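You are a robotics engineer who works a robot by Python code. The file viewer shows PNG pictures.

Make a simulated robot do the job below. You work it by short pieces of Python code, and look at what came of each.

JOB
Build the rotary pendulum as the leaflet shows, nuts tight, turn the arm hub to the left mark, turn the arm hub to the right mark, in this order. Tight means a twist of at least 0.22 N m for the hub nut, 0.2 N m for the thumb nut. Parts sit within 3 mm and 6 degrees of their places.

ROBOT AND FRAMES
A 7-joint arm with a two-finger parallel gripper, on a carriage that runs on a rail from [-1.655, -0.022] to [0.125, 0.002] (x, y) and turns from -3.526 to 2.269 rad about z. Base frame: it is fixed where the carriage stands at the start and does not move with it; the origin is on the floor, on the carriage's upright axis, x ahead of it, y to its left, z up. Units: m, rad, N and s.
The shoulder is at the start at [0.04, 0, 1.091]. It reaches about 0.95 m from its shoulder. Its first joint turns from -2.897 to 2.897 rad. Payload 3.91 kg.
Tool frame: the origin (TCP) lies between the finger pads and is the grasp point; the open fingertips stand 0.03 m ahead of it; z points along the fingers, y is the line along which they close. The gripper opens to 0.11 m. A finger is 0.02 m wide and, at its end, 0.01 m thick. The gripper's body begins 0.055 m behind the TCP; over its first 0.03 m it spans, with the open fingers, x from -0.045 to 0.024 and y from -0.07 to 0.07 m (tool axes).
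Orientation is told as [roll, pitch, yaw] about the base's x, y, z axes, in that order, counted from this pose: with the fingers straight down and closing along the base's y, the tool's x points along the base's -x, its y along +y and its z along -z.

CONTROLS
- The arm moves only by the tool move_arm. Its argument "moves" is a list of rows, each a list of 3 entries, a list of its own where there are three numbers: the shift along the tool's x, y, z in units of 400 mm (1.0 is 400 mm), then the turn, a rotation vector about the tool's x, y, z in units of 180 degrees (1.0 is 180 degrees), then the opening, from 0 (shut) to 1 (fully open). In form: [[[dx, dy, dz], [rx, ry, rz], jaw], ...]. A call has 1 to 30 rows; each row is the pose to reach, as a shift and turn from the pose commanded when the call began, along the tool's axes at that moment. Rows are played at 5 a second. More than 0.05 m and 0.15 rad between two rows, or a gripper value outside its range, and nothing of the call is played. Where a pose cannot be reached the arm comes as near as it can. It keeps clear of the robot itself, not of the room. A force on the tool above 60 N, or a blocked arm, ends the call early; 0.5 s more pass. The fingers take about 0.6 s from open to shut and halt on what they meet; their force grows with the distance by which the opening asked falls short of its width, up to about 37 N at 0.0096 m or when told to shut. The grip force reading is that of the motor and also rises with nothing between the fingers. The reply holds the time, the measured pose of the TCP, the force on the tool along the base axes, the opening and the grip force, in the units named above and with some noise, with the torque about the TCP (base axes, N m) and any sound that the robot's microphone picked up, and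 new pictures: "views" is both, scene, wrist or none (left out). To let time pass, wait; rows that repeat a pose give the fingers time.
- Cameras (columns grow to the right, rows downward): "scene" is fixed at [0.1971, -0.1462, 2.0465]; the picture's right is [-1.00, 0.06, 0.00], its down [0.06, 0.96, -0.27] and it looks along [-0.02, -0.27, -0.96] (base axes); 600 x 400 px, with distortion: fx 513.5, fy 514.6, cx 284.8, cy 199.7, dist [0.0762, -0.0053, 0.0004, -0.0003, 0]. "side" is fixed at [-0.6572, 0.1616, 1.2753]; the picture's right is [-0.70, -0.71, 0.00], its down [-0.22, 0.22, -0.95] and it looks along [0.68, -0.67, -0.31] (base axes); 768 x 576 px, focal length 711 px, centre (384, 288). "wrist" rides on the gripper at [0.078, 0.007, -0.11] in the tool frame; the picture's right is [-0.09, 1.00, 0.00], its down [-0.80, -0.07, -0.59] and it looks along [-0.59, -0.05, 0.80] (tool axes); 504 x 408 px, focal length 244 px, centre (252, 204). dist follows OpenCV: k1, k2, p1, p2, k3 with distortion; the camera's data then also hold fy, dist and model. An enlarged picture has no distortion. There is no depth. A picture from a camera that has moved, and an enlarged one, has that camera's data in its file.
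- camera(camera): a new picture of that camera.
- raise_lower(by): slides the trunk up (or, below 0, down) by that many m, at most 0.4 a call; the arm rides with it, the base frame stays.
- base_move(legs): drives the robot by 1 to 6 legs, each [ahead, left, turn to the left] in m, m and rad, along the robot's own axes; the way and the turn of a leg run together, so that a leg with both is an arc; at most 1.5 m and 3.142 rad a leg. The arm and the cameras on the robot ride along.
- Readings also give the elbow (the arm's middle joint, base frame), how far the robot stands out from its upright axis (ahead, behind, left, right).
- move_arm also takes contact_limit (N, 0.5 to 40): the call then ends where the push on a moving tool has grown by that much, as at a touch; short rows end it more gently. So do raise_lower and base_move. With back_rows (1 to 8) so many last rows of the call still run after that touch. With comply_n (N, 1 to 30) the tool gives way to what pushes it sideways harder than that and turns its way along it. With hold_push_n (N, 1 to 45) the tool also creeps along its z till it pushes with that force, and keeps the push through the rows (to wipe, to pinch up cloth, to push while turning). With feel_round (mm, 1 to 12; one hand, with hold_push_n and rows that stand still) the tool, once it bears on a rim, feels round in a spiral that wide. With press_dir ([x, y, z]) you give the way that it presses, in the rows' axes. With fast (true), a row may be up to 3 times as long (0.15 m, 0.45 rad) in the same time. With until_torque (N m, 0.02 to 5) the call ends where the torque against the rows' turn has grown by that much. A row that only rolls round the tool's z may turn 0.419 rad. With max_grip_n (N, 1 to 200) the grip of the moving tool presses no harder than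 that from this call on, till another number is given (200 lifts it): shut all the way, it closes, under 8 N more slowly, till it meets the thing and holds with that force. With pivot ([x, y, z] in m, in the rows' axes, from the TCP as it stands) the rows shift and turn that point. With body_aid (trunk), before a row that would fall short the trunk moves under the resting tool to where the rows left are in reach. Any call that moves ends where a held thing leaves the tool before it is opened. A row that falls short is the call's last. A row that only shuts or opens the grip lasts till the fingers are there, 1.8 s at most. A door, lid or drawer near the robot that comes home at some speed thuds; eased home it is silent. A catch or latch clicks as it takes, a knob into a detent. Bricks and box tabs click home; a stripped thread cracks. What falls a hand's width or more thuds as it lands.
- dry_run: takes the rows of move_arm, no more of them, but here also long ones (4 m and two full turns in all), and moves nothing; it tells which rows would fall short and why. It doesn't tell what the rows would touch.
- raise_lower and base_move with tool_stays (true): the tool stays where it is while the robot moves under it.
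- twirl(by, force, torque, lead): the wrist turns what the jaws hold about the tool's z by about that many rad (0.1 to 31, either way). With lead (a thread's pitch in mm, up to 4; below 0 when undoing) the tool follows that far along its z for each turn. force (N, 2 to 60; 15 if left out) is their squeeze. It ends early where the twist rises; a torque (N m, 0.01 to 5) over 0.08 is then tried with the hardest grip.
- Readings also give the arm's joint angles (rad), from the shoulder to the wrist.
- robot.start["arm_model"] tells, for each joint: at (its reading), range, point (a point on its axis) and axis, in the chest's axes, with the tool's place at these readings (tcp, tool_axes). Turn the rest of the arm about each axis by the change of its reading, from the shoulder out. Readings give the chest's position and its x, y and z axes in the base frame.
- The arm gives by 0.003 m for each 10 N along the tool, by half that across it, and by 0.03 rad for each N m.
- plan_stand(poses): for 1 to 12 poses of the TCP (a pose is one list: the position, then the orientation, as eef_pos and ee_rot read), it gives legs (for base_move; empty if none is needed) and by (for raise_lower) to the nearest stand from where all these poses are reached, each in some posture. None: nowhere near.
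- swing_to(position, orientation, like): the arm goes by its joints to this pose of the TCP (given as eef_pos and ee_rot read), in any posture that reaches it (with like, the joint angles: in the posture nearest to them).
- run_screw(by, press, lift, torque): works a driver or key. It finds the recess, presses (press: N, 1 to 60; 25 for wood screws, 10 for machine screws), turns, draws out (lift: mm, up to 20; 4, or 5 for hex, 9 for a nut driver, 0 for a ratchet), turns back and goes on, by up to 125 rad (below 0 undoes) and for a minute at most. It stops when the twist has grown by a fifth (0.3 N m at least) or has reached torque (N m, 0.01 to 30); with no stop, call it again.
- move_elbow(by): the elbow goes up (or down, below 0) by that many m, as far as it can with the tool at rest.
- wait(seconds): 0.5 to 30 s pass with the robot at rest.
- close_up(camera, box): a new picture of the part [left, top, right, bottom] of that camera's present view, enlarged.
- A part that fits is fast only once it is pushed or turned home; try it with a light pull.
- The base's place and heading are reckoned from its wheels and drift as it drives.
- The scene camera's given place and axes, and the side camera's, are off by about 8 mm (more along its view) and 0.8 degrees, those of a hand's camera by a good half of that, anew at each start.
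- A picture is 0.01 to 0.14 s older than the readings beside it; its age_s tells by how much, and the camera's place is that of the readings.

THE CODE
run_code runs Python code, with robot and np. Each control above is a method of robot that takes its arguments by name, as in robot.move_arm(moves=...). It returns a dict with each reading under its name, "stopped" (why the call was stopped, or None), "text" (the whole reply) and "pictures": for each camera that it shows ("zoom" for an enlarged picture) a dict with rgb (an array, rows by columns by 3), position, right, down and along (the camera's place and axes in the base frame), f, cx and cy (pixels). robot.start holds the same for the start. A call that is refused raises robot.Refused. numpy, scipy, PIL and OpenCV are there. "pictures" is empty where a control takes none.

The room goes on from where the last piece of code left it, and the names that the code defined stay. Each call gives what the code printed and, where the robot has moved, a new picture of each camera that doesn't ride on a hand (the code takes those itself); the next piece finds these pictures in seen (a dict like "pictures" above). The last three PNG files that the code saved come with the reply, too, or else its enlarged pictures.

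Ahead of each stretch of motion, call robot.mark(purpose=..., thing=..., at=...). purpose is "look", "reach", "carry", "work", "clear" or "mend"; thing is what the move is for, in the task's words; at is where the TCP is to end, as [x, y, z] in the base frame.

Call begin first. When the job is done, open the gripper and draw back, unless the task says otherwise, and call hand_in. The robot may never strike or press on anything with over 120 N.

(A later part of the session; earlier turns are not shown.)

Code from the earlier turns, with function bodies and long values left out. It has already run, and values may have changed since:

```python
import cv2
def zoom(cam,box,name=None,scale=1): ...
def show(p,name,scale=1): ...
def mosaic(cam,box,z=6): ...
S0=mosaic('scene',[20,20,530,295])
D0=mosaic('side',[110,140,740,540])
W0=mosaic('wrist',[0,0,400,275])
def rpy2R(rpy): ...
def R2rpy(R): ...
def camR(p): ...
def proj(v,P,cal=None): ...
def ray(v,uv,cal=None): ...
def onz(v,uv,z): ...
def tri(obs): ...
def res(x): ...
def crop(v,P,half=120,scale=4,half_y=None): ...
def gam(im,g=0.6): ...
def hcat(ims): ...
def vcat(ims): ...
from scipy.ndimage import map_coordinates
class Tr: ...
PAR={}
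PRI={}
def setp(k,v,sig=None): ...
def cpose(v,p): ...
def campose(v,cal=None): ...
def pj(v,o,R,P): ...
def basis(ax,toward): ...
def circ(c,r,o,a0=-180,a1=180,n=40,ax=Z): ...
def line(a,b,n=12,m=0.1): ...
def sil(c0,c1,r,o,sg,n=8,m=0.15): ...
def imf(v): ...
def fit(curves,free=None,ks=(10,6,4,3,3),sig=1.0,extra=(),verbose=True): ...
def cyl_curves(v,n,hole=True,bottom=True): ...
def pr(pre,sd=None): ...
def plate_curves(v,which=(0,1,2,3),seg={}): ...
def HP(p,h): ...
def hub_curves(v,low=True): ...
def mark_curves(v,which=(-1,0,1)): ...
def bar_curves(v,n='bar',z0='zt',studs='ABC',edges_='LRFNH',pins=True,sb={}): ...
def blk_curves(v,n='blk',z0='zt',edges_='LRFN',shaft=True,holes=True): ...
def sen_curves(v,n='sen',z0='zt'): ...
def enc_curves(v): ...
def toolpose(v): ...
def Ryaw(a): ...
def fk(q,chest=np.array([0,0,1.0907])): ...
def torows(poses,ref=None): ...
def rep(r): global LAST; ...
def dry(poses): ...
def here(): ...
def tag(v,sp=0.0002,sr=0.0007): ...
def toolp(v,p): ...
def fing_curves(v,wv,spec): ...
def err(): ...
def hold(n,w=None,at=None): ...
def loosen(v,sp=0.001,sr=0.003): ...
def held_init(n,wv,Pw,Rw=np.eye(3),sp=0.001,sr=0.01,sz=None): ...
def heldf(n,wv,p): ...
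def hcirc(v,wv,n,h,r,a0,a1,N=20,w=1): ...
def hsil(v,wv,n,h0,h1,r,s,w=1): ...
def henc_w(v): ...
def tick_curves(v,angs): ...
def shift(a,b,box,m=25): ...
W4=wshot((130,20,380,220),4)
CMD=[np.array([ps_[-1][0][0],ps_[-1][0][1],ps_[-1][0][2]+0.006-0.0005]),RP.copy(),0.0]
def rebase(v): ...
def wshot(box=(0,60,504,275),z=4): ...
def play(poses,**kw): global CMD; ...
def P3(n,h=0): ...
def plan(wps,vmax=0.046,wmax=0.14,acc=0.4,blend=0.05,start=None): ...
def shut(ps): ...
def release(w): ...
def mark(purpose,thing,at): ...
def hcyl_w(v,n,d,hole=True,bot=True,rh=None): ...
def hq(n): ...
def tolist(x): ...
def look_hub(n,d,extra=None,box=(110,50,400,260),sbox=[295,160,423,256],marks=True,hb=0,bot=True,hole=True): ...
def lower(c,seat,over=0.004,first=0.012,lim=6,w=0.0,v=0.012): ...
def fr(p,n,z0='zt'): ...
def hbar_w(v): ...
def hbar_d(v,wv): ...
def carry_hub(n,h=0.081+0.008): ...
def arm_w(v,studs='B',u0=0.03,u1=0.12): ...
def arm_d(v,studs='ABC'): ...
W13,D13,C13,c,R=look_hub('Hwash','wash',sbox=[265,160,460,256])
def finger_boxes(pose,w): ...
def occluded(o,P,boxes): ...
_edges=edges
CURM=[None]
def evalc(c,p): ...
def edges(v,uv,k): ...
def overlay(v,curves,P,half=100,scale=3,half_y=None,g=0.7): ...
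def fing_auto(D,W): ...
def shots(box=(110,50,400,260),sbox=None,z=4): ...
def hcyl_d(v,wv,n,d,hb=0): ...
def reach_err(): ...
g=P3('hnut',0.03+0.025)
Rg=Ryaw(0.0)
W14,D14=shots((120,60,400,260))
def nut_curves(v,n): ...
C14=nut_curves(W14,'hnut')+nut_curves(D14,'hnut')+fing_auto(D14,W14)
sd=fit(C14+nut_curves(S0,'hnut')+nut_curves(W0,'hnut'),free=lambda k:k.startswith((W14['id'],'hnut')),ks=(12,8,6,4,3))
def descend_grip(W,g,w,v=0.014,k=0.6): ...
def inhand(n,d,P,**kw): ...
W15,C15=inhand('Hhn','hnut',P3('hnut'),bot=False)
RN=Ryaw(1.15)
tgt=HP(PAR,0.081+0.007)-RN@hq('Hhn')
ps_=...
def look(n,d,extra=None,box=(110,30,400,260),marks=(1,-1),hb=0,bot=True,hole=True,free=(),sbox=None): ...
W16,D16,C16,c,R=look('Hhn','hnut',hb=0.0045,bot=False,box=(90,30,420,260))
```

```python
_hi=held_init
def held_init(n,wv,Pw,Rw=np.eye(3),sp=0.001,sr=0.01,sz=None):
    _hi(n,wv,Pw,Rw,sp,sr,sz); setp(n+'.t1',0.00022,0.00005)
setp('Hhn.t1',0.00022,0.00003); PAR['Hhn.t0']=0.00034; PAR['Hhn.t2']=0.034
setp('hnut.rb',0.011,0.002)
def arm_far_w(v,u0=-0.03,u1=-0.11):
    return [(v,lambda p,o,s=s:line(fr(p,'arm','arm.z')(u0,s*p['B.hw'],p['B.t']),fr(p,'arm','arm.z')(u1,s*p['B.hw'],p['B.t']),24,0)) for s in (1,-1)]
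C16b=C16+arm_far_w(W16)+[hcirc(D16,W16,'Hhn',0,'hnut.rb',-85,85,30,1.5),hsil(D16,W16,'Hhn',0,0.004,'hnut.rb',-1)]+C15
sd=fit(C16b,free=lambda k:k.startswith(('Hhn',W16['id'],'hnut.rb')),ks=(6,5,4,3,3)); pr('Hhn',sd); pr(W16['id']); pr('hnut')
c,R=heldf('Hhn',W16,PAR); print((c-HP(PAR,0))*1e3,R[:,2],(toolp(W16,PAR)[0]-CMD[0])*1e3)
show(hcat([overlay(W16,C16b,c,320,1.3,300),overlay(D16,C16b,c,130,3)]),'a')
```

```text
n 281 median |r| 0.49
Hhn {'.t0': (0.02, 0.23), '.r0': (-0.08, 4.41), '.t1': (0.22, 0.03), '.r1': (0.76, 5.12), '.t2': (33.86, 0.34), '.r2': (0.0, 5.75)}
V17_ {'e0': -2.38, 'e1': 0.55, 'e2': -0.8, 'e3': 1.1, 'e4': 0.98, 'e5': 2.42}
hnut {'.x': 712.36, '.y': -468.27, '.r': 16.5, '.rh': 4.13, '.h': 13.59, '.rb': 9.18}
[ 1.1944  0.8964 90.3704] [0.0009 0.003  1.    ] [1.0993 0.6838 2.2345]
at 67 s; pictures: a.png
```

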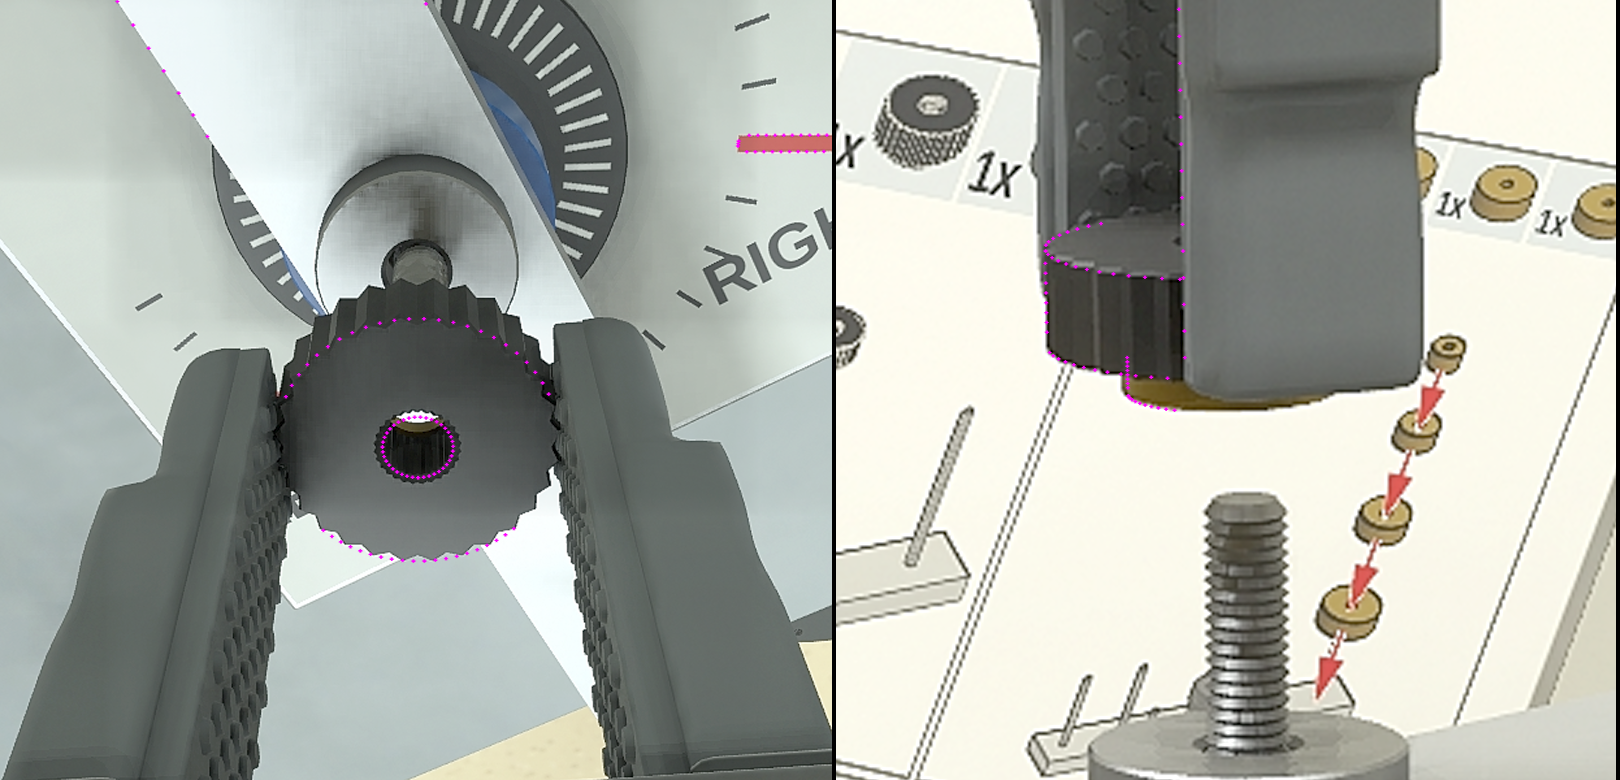

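```python
seat=HP(PAR,0.081); c2=c.copy(); c2[:2]=seat[:2]+0.9*(c[:2]-seat[:2])
r=lower(c2,seat,over=0.008,first=0.005,lim=4,v=0.003)
W17,D17=shots((90,30,420,260)); loosen(W17,0.0012,0.004)
def hn_curves(W,D): return hcyl_w(W,'Hhn','hnut',bot=False)+hcyl_d(D,W,'Hhn','hnut',0.0045)+fing_auto(D,W)+mark_curves(W,(1,-1))+[hcirc(D,W,'Hhn',0,'hnut.rb',-85,85,30,1.5)]
C17=hn_curves(W17,D17)+arm_far_w(W17)
for i in range(3): PAR[f"{W17['id']}e{i+3}"]=reach_err()[i]
sd=fit(C17,free=lambda k:k.startswith(W17['id']),ks=(8,6,4,3,3))
c,R=heldf('Hhn',W17,PAR); print((c-HP(PAR,0))*1e3,R[:,2],(toolp(W17,PAR)[0]-CMD[0])*1e3)
show(hcat([overlay(W17,C17,c,320,1.3,300),overlay(D17,C17,c,130,3)]),'a')
```

```text
t=69.2 stop=None pos=[ 0.1936 -0.6276  1.0632] rpy=[-0.001, 0.004, 1.145] F=[-0.3, -0.1, 0.1] T=[0.01, 0.02, -0.02] w=0.0324 g=36.7 q=[1.712, 0.738, 0.342, 1.197, -0.243, 1.241, -2.52] chest=1.09
   off cmd mm [0.7 0.5 1.8] mrad [-4.1  0.7 -5. ]
   >> joints allow a turn about the tool's z of: [6.109, -0.698]
short of seat by mm -8.0
n 200 median |r| 0.37
[ 0.0455 -0.3411 72.4057] [0.0003 0.0023 1.    ] [1.0031 0.2275 1.6404]
at 69 s; pictures: scene, side, a.png
```

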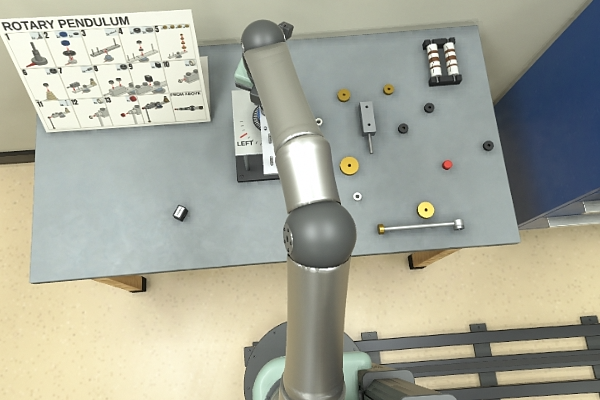

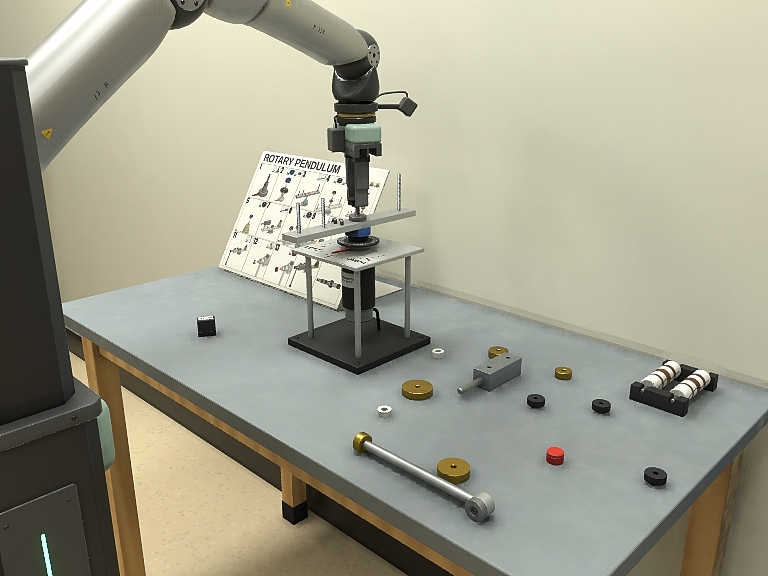

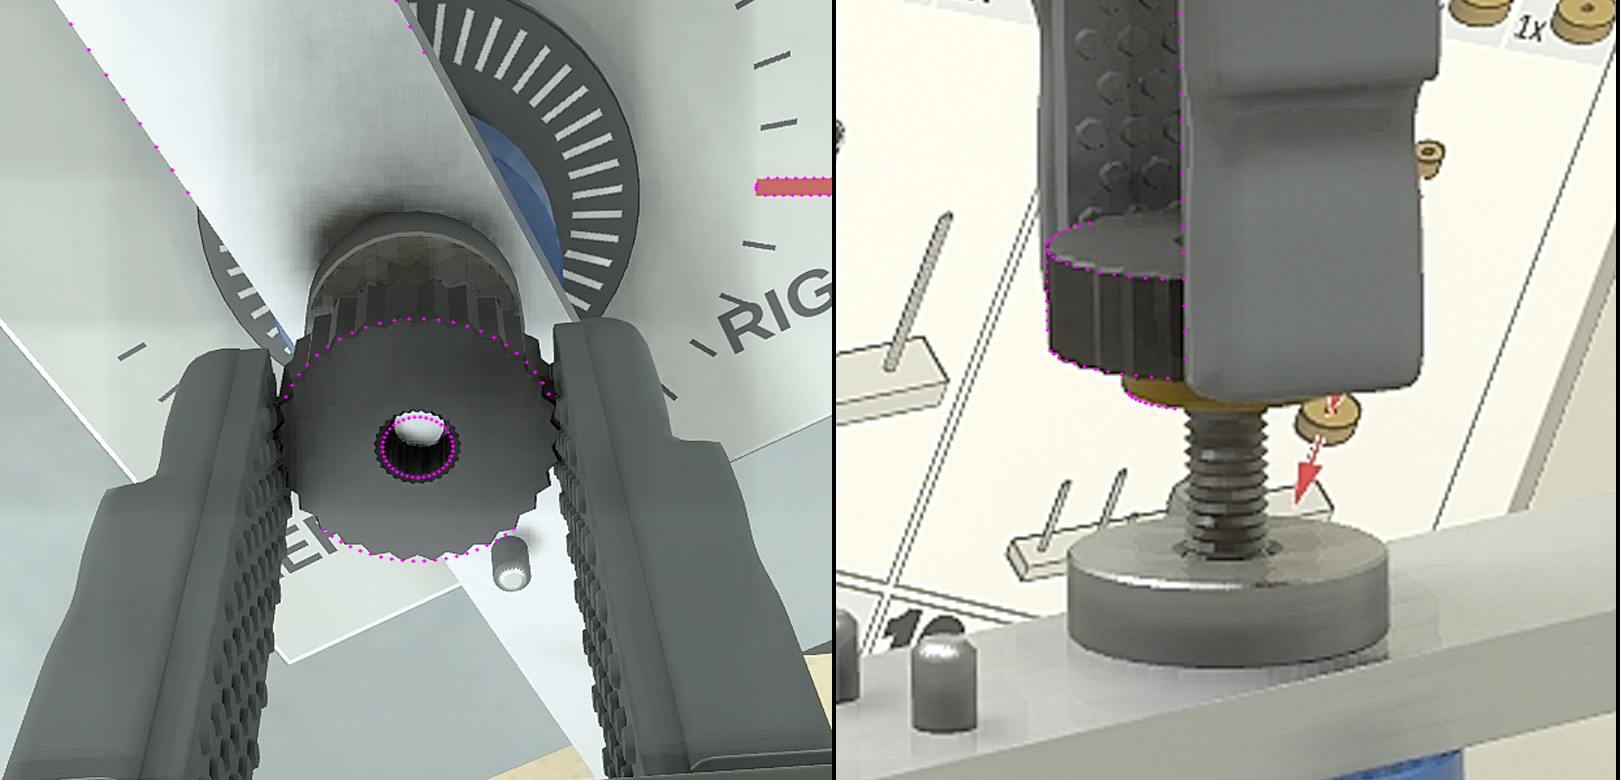

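```python
z0=CMD[0][2]
r=play(plan([(CMD[0]+[0,0,-0.018],CMD[1],0)],vmax=0.003),contact_limit=4)
print('nut bottom at',(c[2]-PAR['st.z']+CMD[0][2]-z0)*1e3)
show(gam(mosaic('side',[295,170,423,266])['rgb']),'b',1.5)
```

```text
t=70.8 stop=stopped in row 6: the force on the tool changed by as much as was asked; the commanded pose now lies on the row's line, as far along as the tool got pos=[ 0.1948 -0.627   1.052 ] rpy=[-0.003, 0.004, 1.145] F=[0.7, 0.7, 1.6] T=[0.0, -0.02, -0.04] w=0.0324 g=37.0 q=[1.714, 0.745, 0.34, 1.215, -0.244, 1.218, -2.519] chest=1.09
   off cmd mm [1.9 1.1 1.8] mrad [-4.9 -1.1 -5. ]
   >> joints allow a turn about the tool's z of: [6.109, -0.698]
   >> stopped in row 6: the force on the tool changed by as much as was asked; the commanded pose now lies on the row's line, as far along as the tool got
nut bottom at 61.21180762242196
at 71 s; pictures: scene, side, b.png
```

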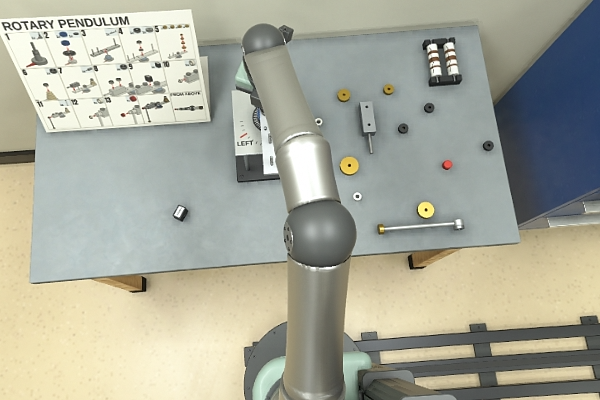

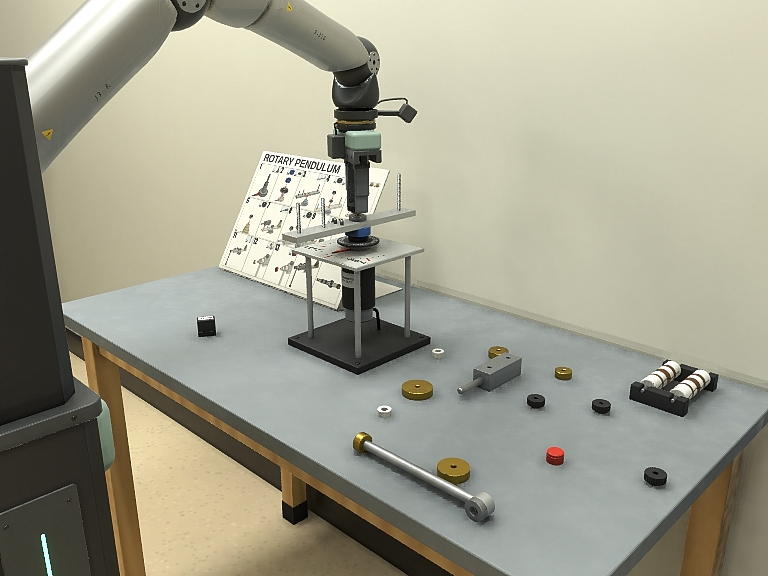

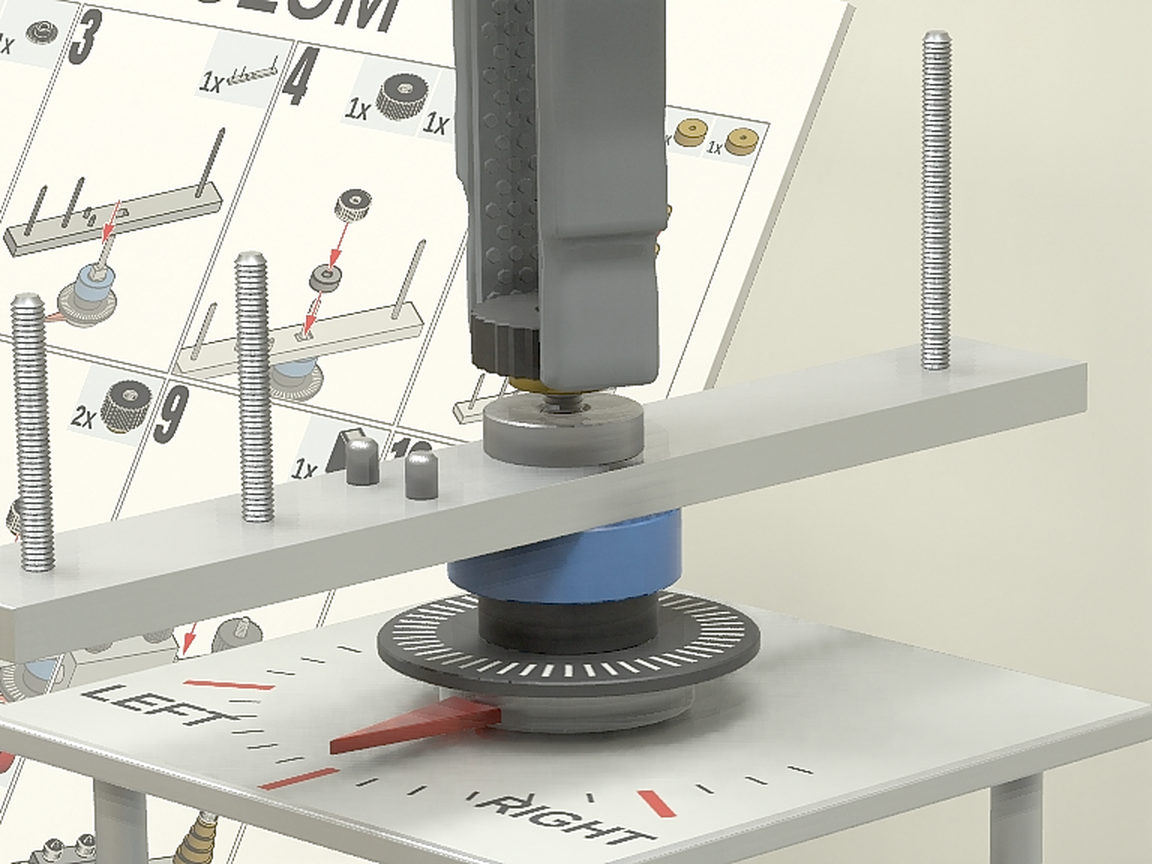

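```python
def twirl(**kw):
    global CMD
    bias=np.array(LAST['eef_pos'])-CMD[0]; z0=LAST['eef_pos'][2]
    r=robot.twirl(**kw)
    CMD=[np.array([CMD[0][0],CMD[0][1],r['eef_pos'][2]-bias[2]]),Ryaw(r['ee_rot'][2]),r['width']]; rep(r); print('sank',(z0-r['eef_pos'][2])*1e3); return r
mark('work','hub nut',CMD[0]-[0,0,.004])
r=twirl(by=12,force=15,torque=0.3,lead=1.25)
show(gam(mosaic('side',[295,170,423,266])['rgb']),'b',1.5)
```

```text
t=108.4 stop=None pos=[ 0.1929 -0.6264  1.0488] rpy=[0.004, -0.015, -1.439] F=[-0.3, -0.2, -0.4] T=[0.01, 0.03, 0.0] w=0.0508 g=0.1 q=[1.367, 0.731, -0.269, 1.234, 0.199, 1.187, -0.202] chest=1.09
   off cmd mm [0.  1.7 1.8] mrad [-14.3  -5.9   0. ]
   >> mean force: [0.07, -0.07, 0.03]
   >> fingers rolled: 12.008
   >> strokes: 5
sank 3.2000000000000917
at 108 s; pictures: scene, side, b.png
```

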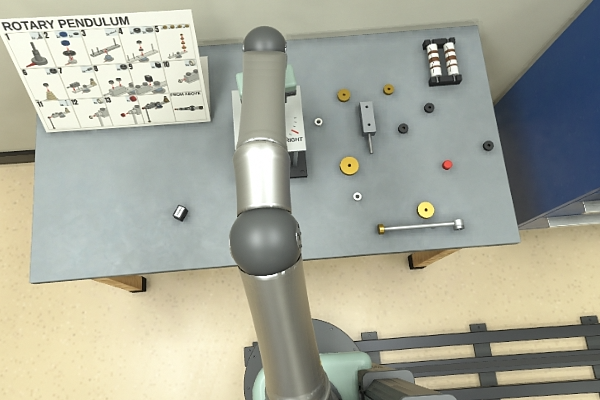

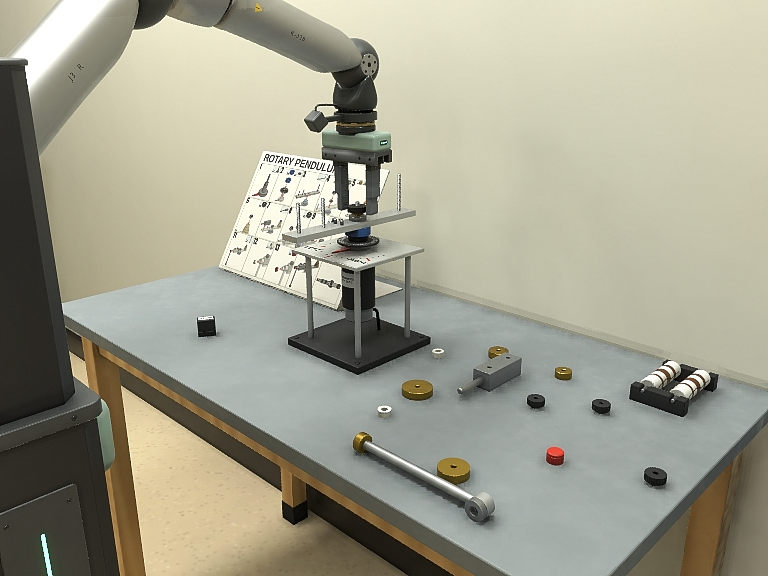

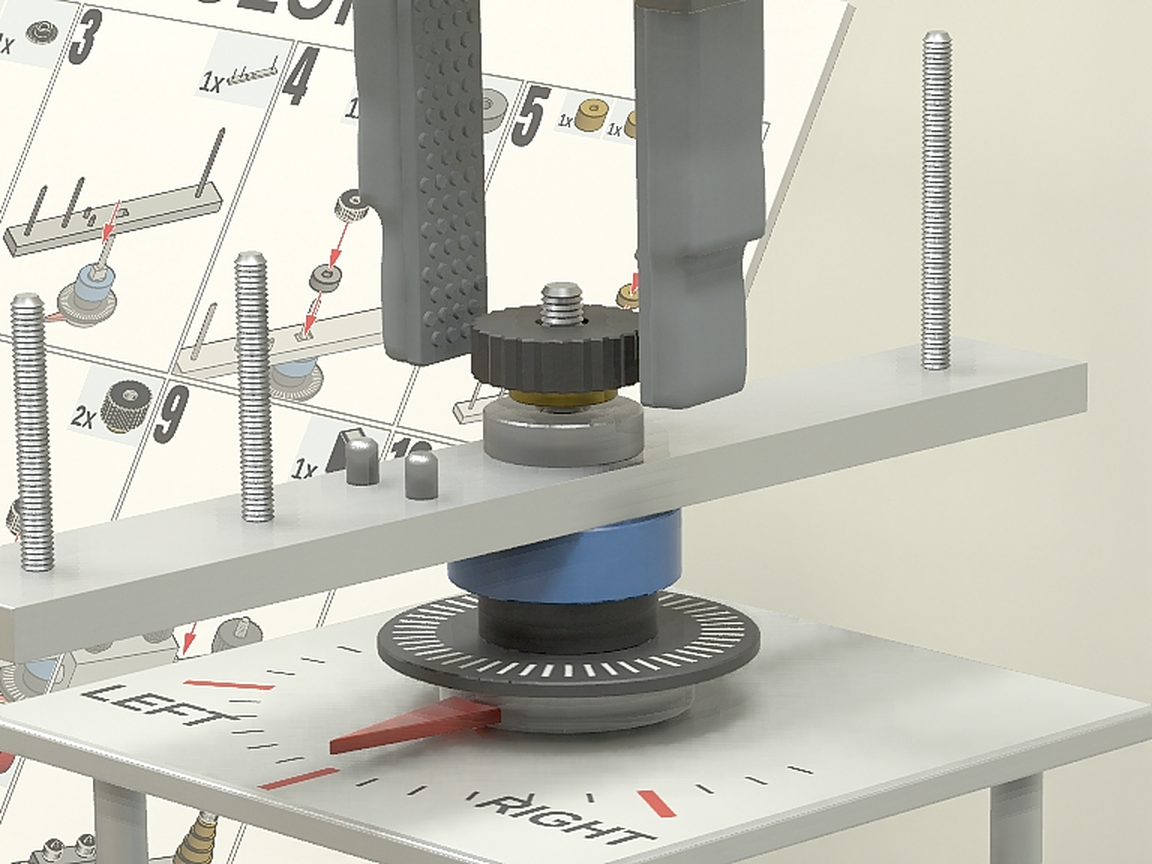

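```python
r=twirl(by=16,force=15,torque=0.3,lead=1.25)
show(gam(mosaic('side',[295,170,423,266])['rgb']),'b',1.5)
```

```text
t=168.5 stop=the twist at the wrist rose to the torque asked for pos=[ 0.1921 -0.6265  1.0475] rpy=[0.02, 0.003, -2.535] F=[0.1, 0.0, 0.5] T=[0.04, 0.0, -0.01] w=0.0505 g=0.0 q=[1.241, 0.768, -0.501, 1.236, 0.377, 1.211, 0.785] chest=1.09
   off cmd mm [-0.8  1.6  1.8] mrad [-14.7 -13.9  -0. ]
   >> mean force: [-0.09, 0.04, 0.33]
   >> fingers rolled: 13.614
   >> strokes: 7
   >> stopped: the twist at the wrist rose to the torque asked for
sank 1.2999999999998568
at 169 s; pictures: scene, side, b.png
```

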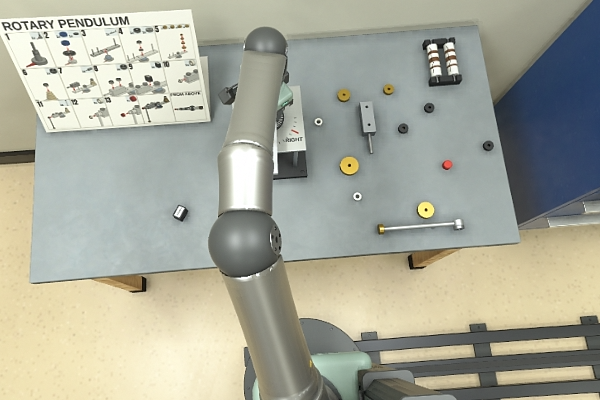

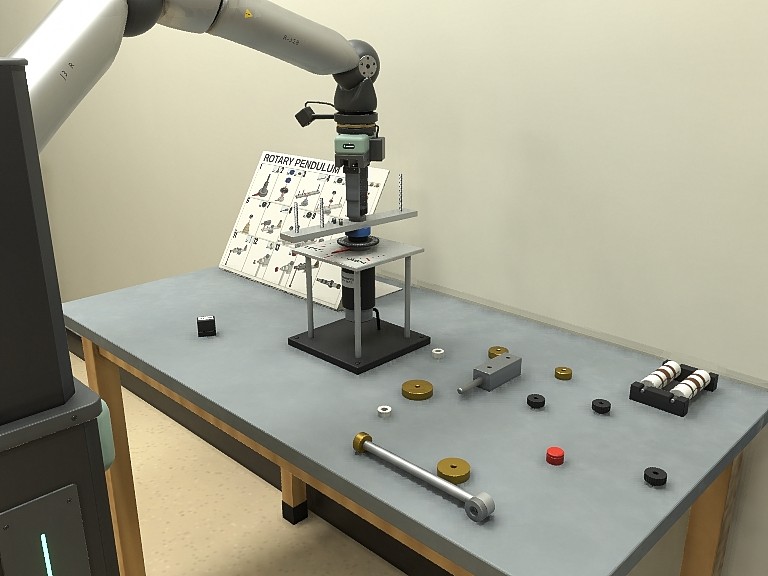

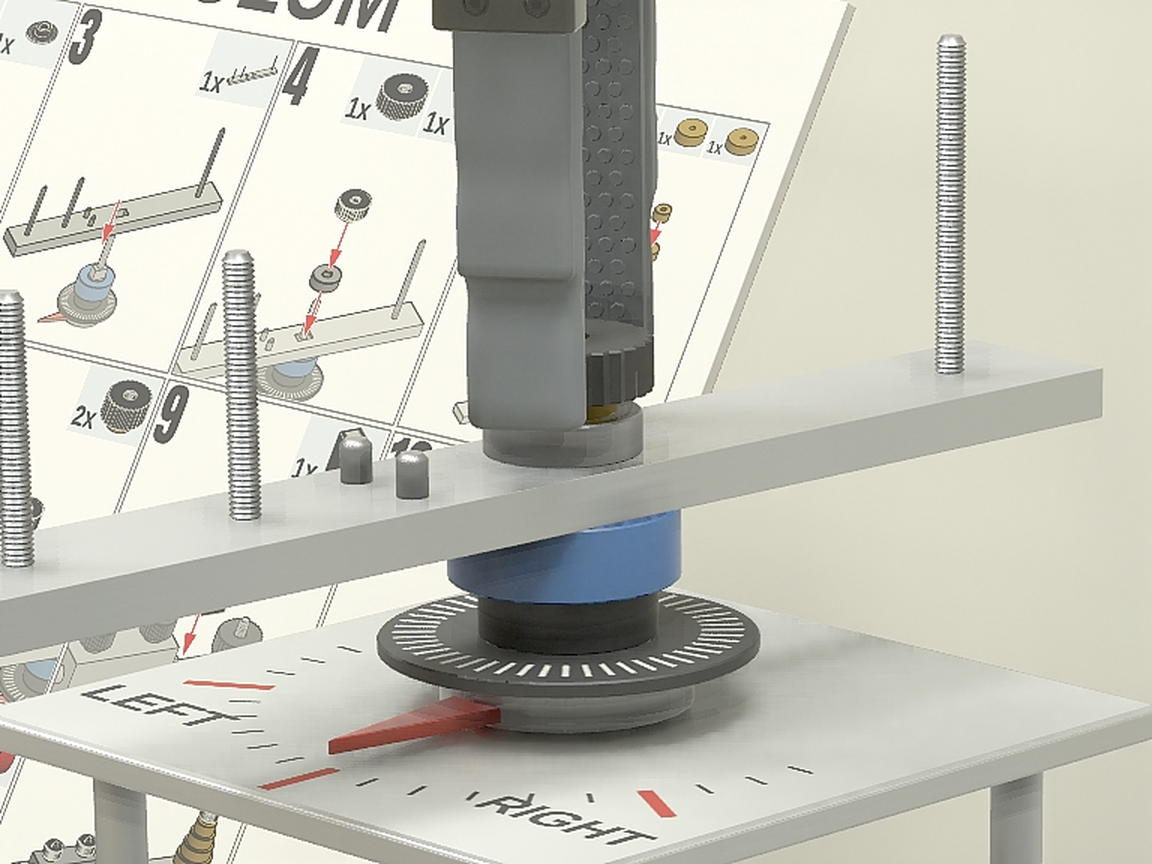

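```python
CMD[1]=rpy2R(LAST['ee_rot'])
W18,D18=shots((40,0,460,260),[265,160,460,270]); loosen(W18,0.0015,0.005)
setp('ptr.a',PAR['st.a']); setp('ptr.w',0.005); setp('ptr.L',0.057); setp('ptr.h',0.0062); setp('ptr.r0',0.0235)
def ptr_curves(v,a='ptr.a',t0=0.05,t1=0.95):
    cs=[]
    for s in (1,-1):
        def f(p,o,s=s):
            c,s_=np.cos(p[a]),np.sin(p[a]); G=lambda r,w:np.array([p['st.x']+r*c-w*s_,p['st.y']+r*s_+w*c,p['st.z']+p['ptr.h']])
            A,B=G(p['ptr.r0'],s*p['ptr.w']),G(p['ptr.L'],0); return line(A+(B-A)*t0,A+(B-A)*t1,16,0)
        cs.append((v,f))
    return cs
setp('ptr0.a',PAR['st.a']); PRI['ptr.r0']=(0.0235,1e-6)
Cp=ptr_curves(S0,'ptr0.a')+ptr_curves(D0,'ptr0.a')+ptr_curves(W4,'ptr0.a',0.45,0.9)
sd=fit(Cp,free=lambda k:k.startswith('ptr'),ks=(8,6,4,3)); pr('ptr',sd)
setp('arm.a',PAR['st.a']-0.045,.05)
C18=arm_w(W18,studs='')+arm_d(D18)+mark_curves(W18,(-1,))+fing_auto(D18,W18)+ptr_curves(W18,t0=.45)+ptr_curves(D18,t0=0.1)
sd=fit(C18,free=lambda k:k.startswith(('arm.','ptr.a',W18['id'])),ks=(14,10,6,4,3)); pr('arm.',sd); pr('ptr.a',sd); pr(W18['id'])
show(overlay(W18,C18,HP(PAR,.05)+[0,.04,0],700,1,480),'a'); show(overlay(D18,C18,HP(PAR,.05),560,1.4,300),'b')
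```

```text
n 96 median |r| 0.19
ptr {'.a': 1585.32, '.w': (6.45, 0.19), '.L': (60.02, 0.59), '.h': (5.56, 0.11), '.r0': (23.5, 0.0), '0.a': (1584.19, 1.0)}
n 388 median |r| 0.33
arm. {'x': (193.67, 0.19), 'y': (-627.52, 0.14), 'a': (1535.13, 1.4), 'z': (996.08, 0.09)}
ptr.a {'': (1579.0, 4.29)}
V19_ {'e0': 1.82, 'e1': 2.19, 'e2': 1.46, 'e3': 0.28, 'e4': 0.8, 'e5': 1.96}
at 169 s; pictures: a.png, b.png
```

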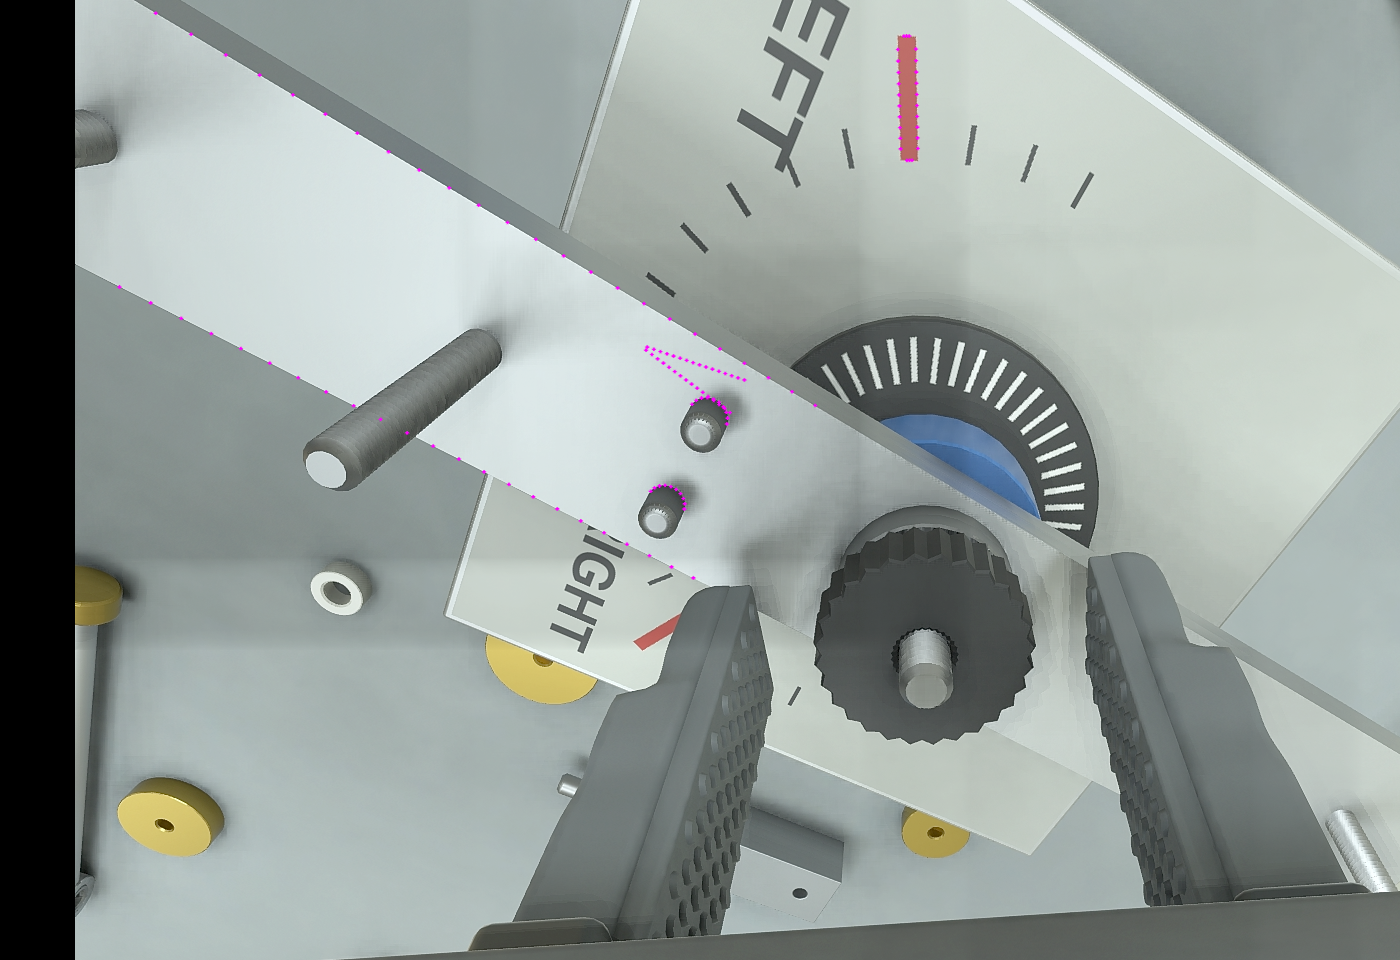

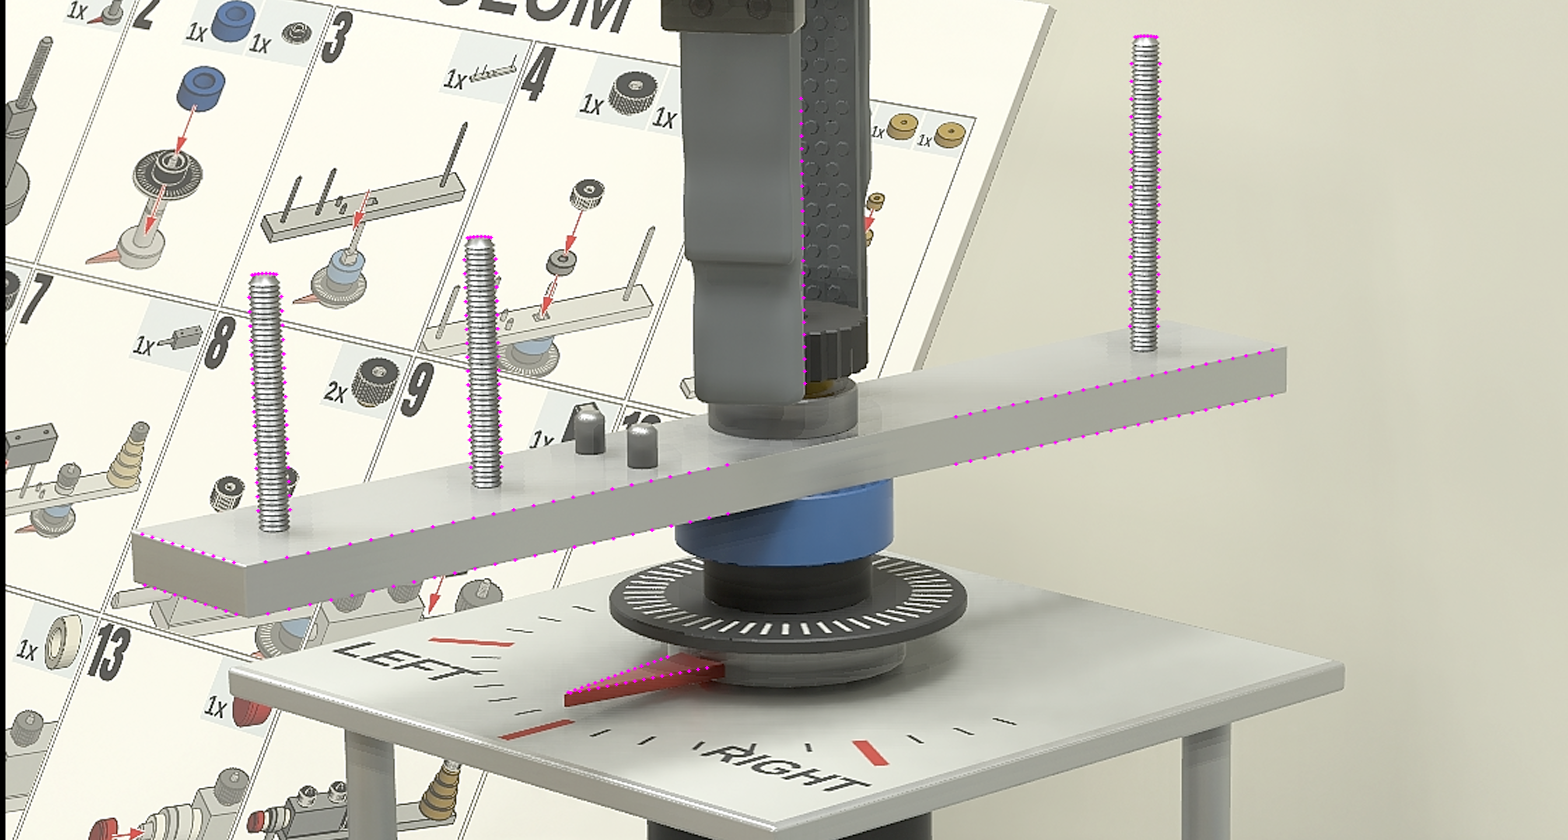

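```python
def stripes(v,a0,a1):
    a=np.radians(np.arange(a0,a1,0.1)); out=0
    for r_ in (.028,.030,.032):
        P=HP(PAR,.015)+r_*np.stack([np.cos(a),np.sin(a),0*a],1); uv=proj(v,P)
        out=out+map_coordinates(v['rgb'].mean(2),[uv[:,1]-.5,uv[:,0]-.5],order=1)
    out-=out.mean(); best=max(range(40,70),key=lambda n:abs((out*np.exp(-1j*n*a)).sum()))
    return best,[round(float(np.degrees(-np.angle((out*np.exp(-1j*n*a)).sum())/n)),2) for n in (50,)]
print(stripes(D13,100,180),stripes(D18,100,180))
show(hcat([gam(crop(W13,HP(PAR,.05),70,6)['rgb']),gam(crop(S0,HP(PAR,.05),35,12)['rgb'])]),'a')
```

```text
(48, [1.19]) (48, [0.1])
at 169 s; pictures: a.png
```

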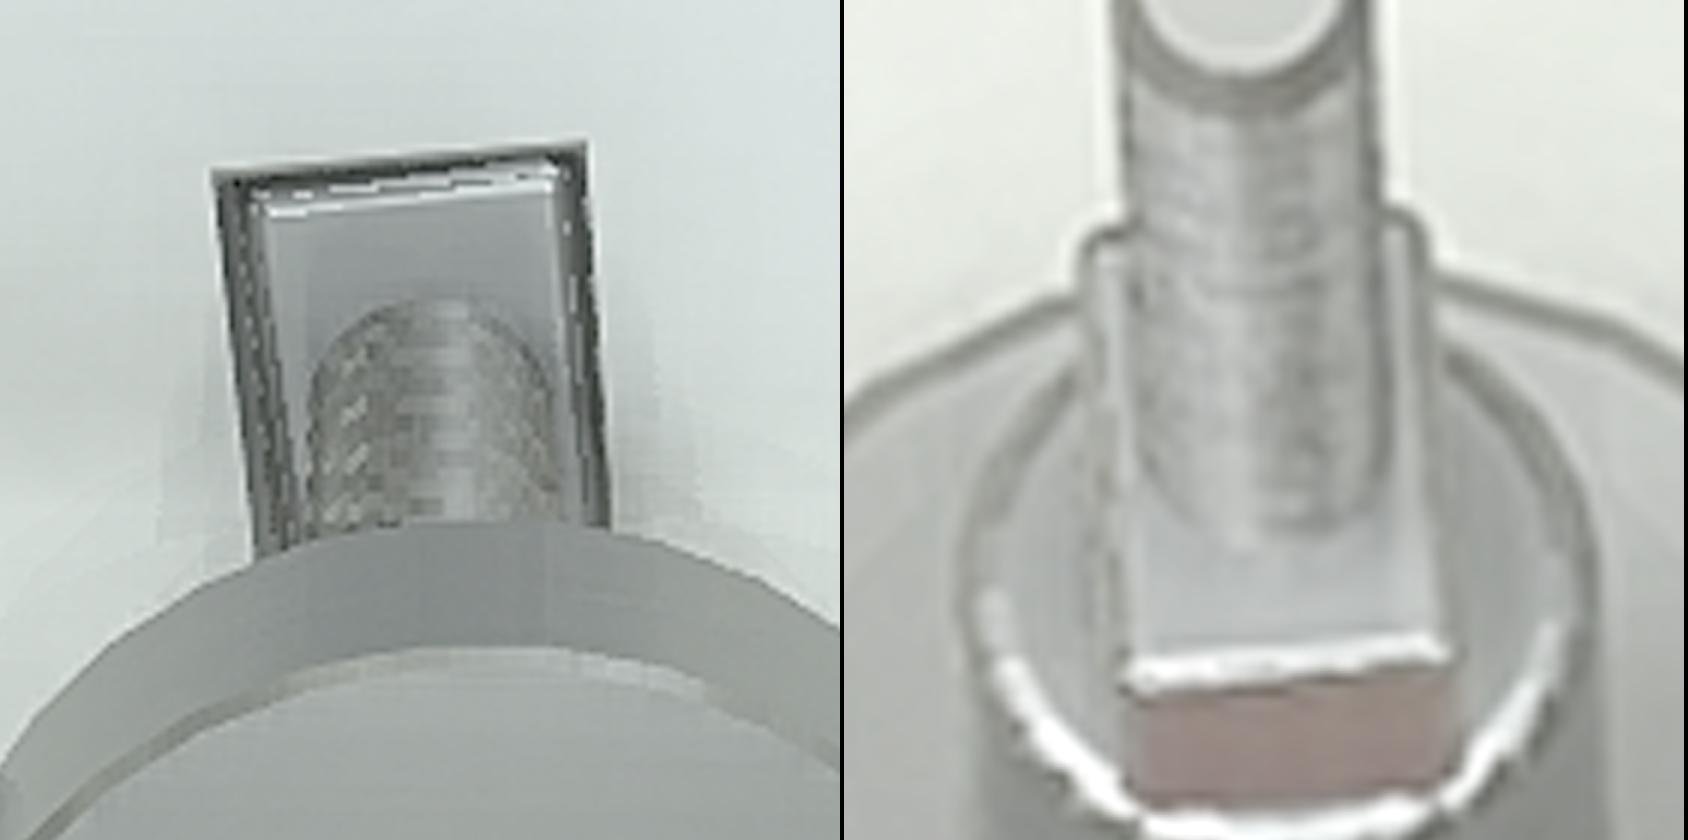

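```python
CMD[0]=CMD[0]+[0,0.0006,0.0012]
ps_=plan([(CMD[0]+[0,0,0.055],Ryaw(-2.5),0.055,0.025),(np.array([0.02,-0.57,1.10]),Ryaw(-1.7),0.068)])
mark('clear','hub nut',ps_[-1][0]); r=play(ps_); e0=np.array(r['eef_pos'])
mark('reach','largest weight',P3('w1',0.032))
r=robot.base_move(legs=[[-0.092,0,0],[0,0,-1.3]],tool_stays=True); print(r['robot x, y, heading'],r['stands out'],r['trunk travel left (down, up)']); rep(r); print(np.array(r['eef_pos'])-e0)
```

```text
t=170.9 stop=None pos=[ 0.0199 -0.5712  1.1036] rpy=[-0.003, 0.001, -1.695] F=[0.5, -0.6, 0.0] T=[0.0, 0.0, -0.01] w=0.0675 g=0.0 q=[1.564, 0.599, -0.391, 1.337, 0.225, 1.251, -0.271] chest=1.09
   off cmd mm [-0.1 -1.2  3.6] mrad [1.4 2.8 5. ]
   >> joints allow a turn about the tool's z of: [3.665, -3.142]
[0.0295, 0.003, -1.264] [0.597, 0.668, 0.324, 1.848] [-0.537, 0.053]
t=183.5 stop=None pos=[ 0.0431 -0.5699  1.1029] rpy=[-0.004, -0.001, -1.653] F=[0.2, 0.2, 0.3] T=[0.02, 0.02, -0.04] w=0.0675 g=0.0 q=[0.393, 0.424, 0.108, 1.58, -0.052, 1.141, 0.124] chest=1.0912
   off cmd mm [23.1  0.1  2.9] mrad [-0.6  4.1 47. ]
[ 0.0232  0.0013 -0.0007]
at 184 s; pictures: scene, side
```

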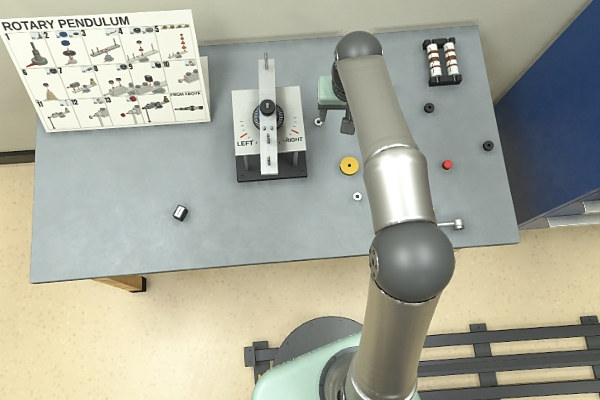

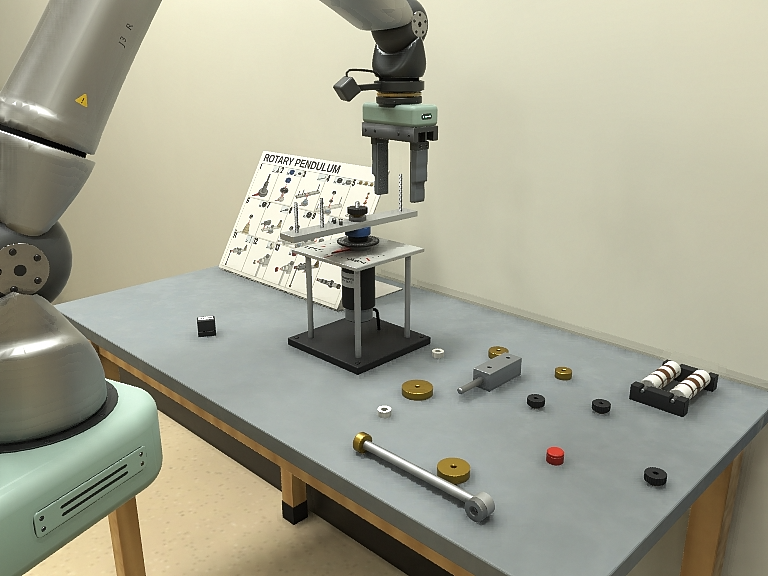

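```python
CMD=[np.array(LAST['eef_pos']),rpy2R(LAST['ee_rot']),0.068]
W19,D19=shots((0,0,504,265)); loosen(W19,0.01,0.02)
C19=sum([cyl_curves(W19,n) for n in ('w1','wh2','wh1','w3','w4','w2')],[])+nut_curves(W19,'n1')+blk_curves(W19)+mark_curves(W19,(1,))+fing_auto(D19,W19)+fing_curves(D19,W19,[(1,'ftip'),(-1,'ftip')])
for c_ in C19[-2:]: c_[1].noocc=True
show(hcat([overlay(W19,C19,(1008,530),1008,0.75,530)]),'a'); show(overlay(D19,C19,CMD[0],200,2),'b')
```

```text
at 184 s; pictures: a.png, b.png
```

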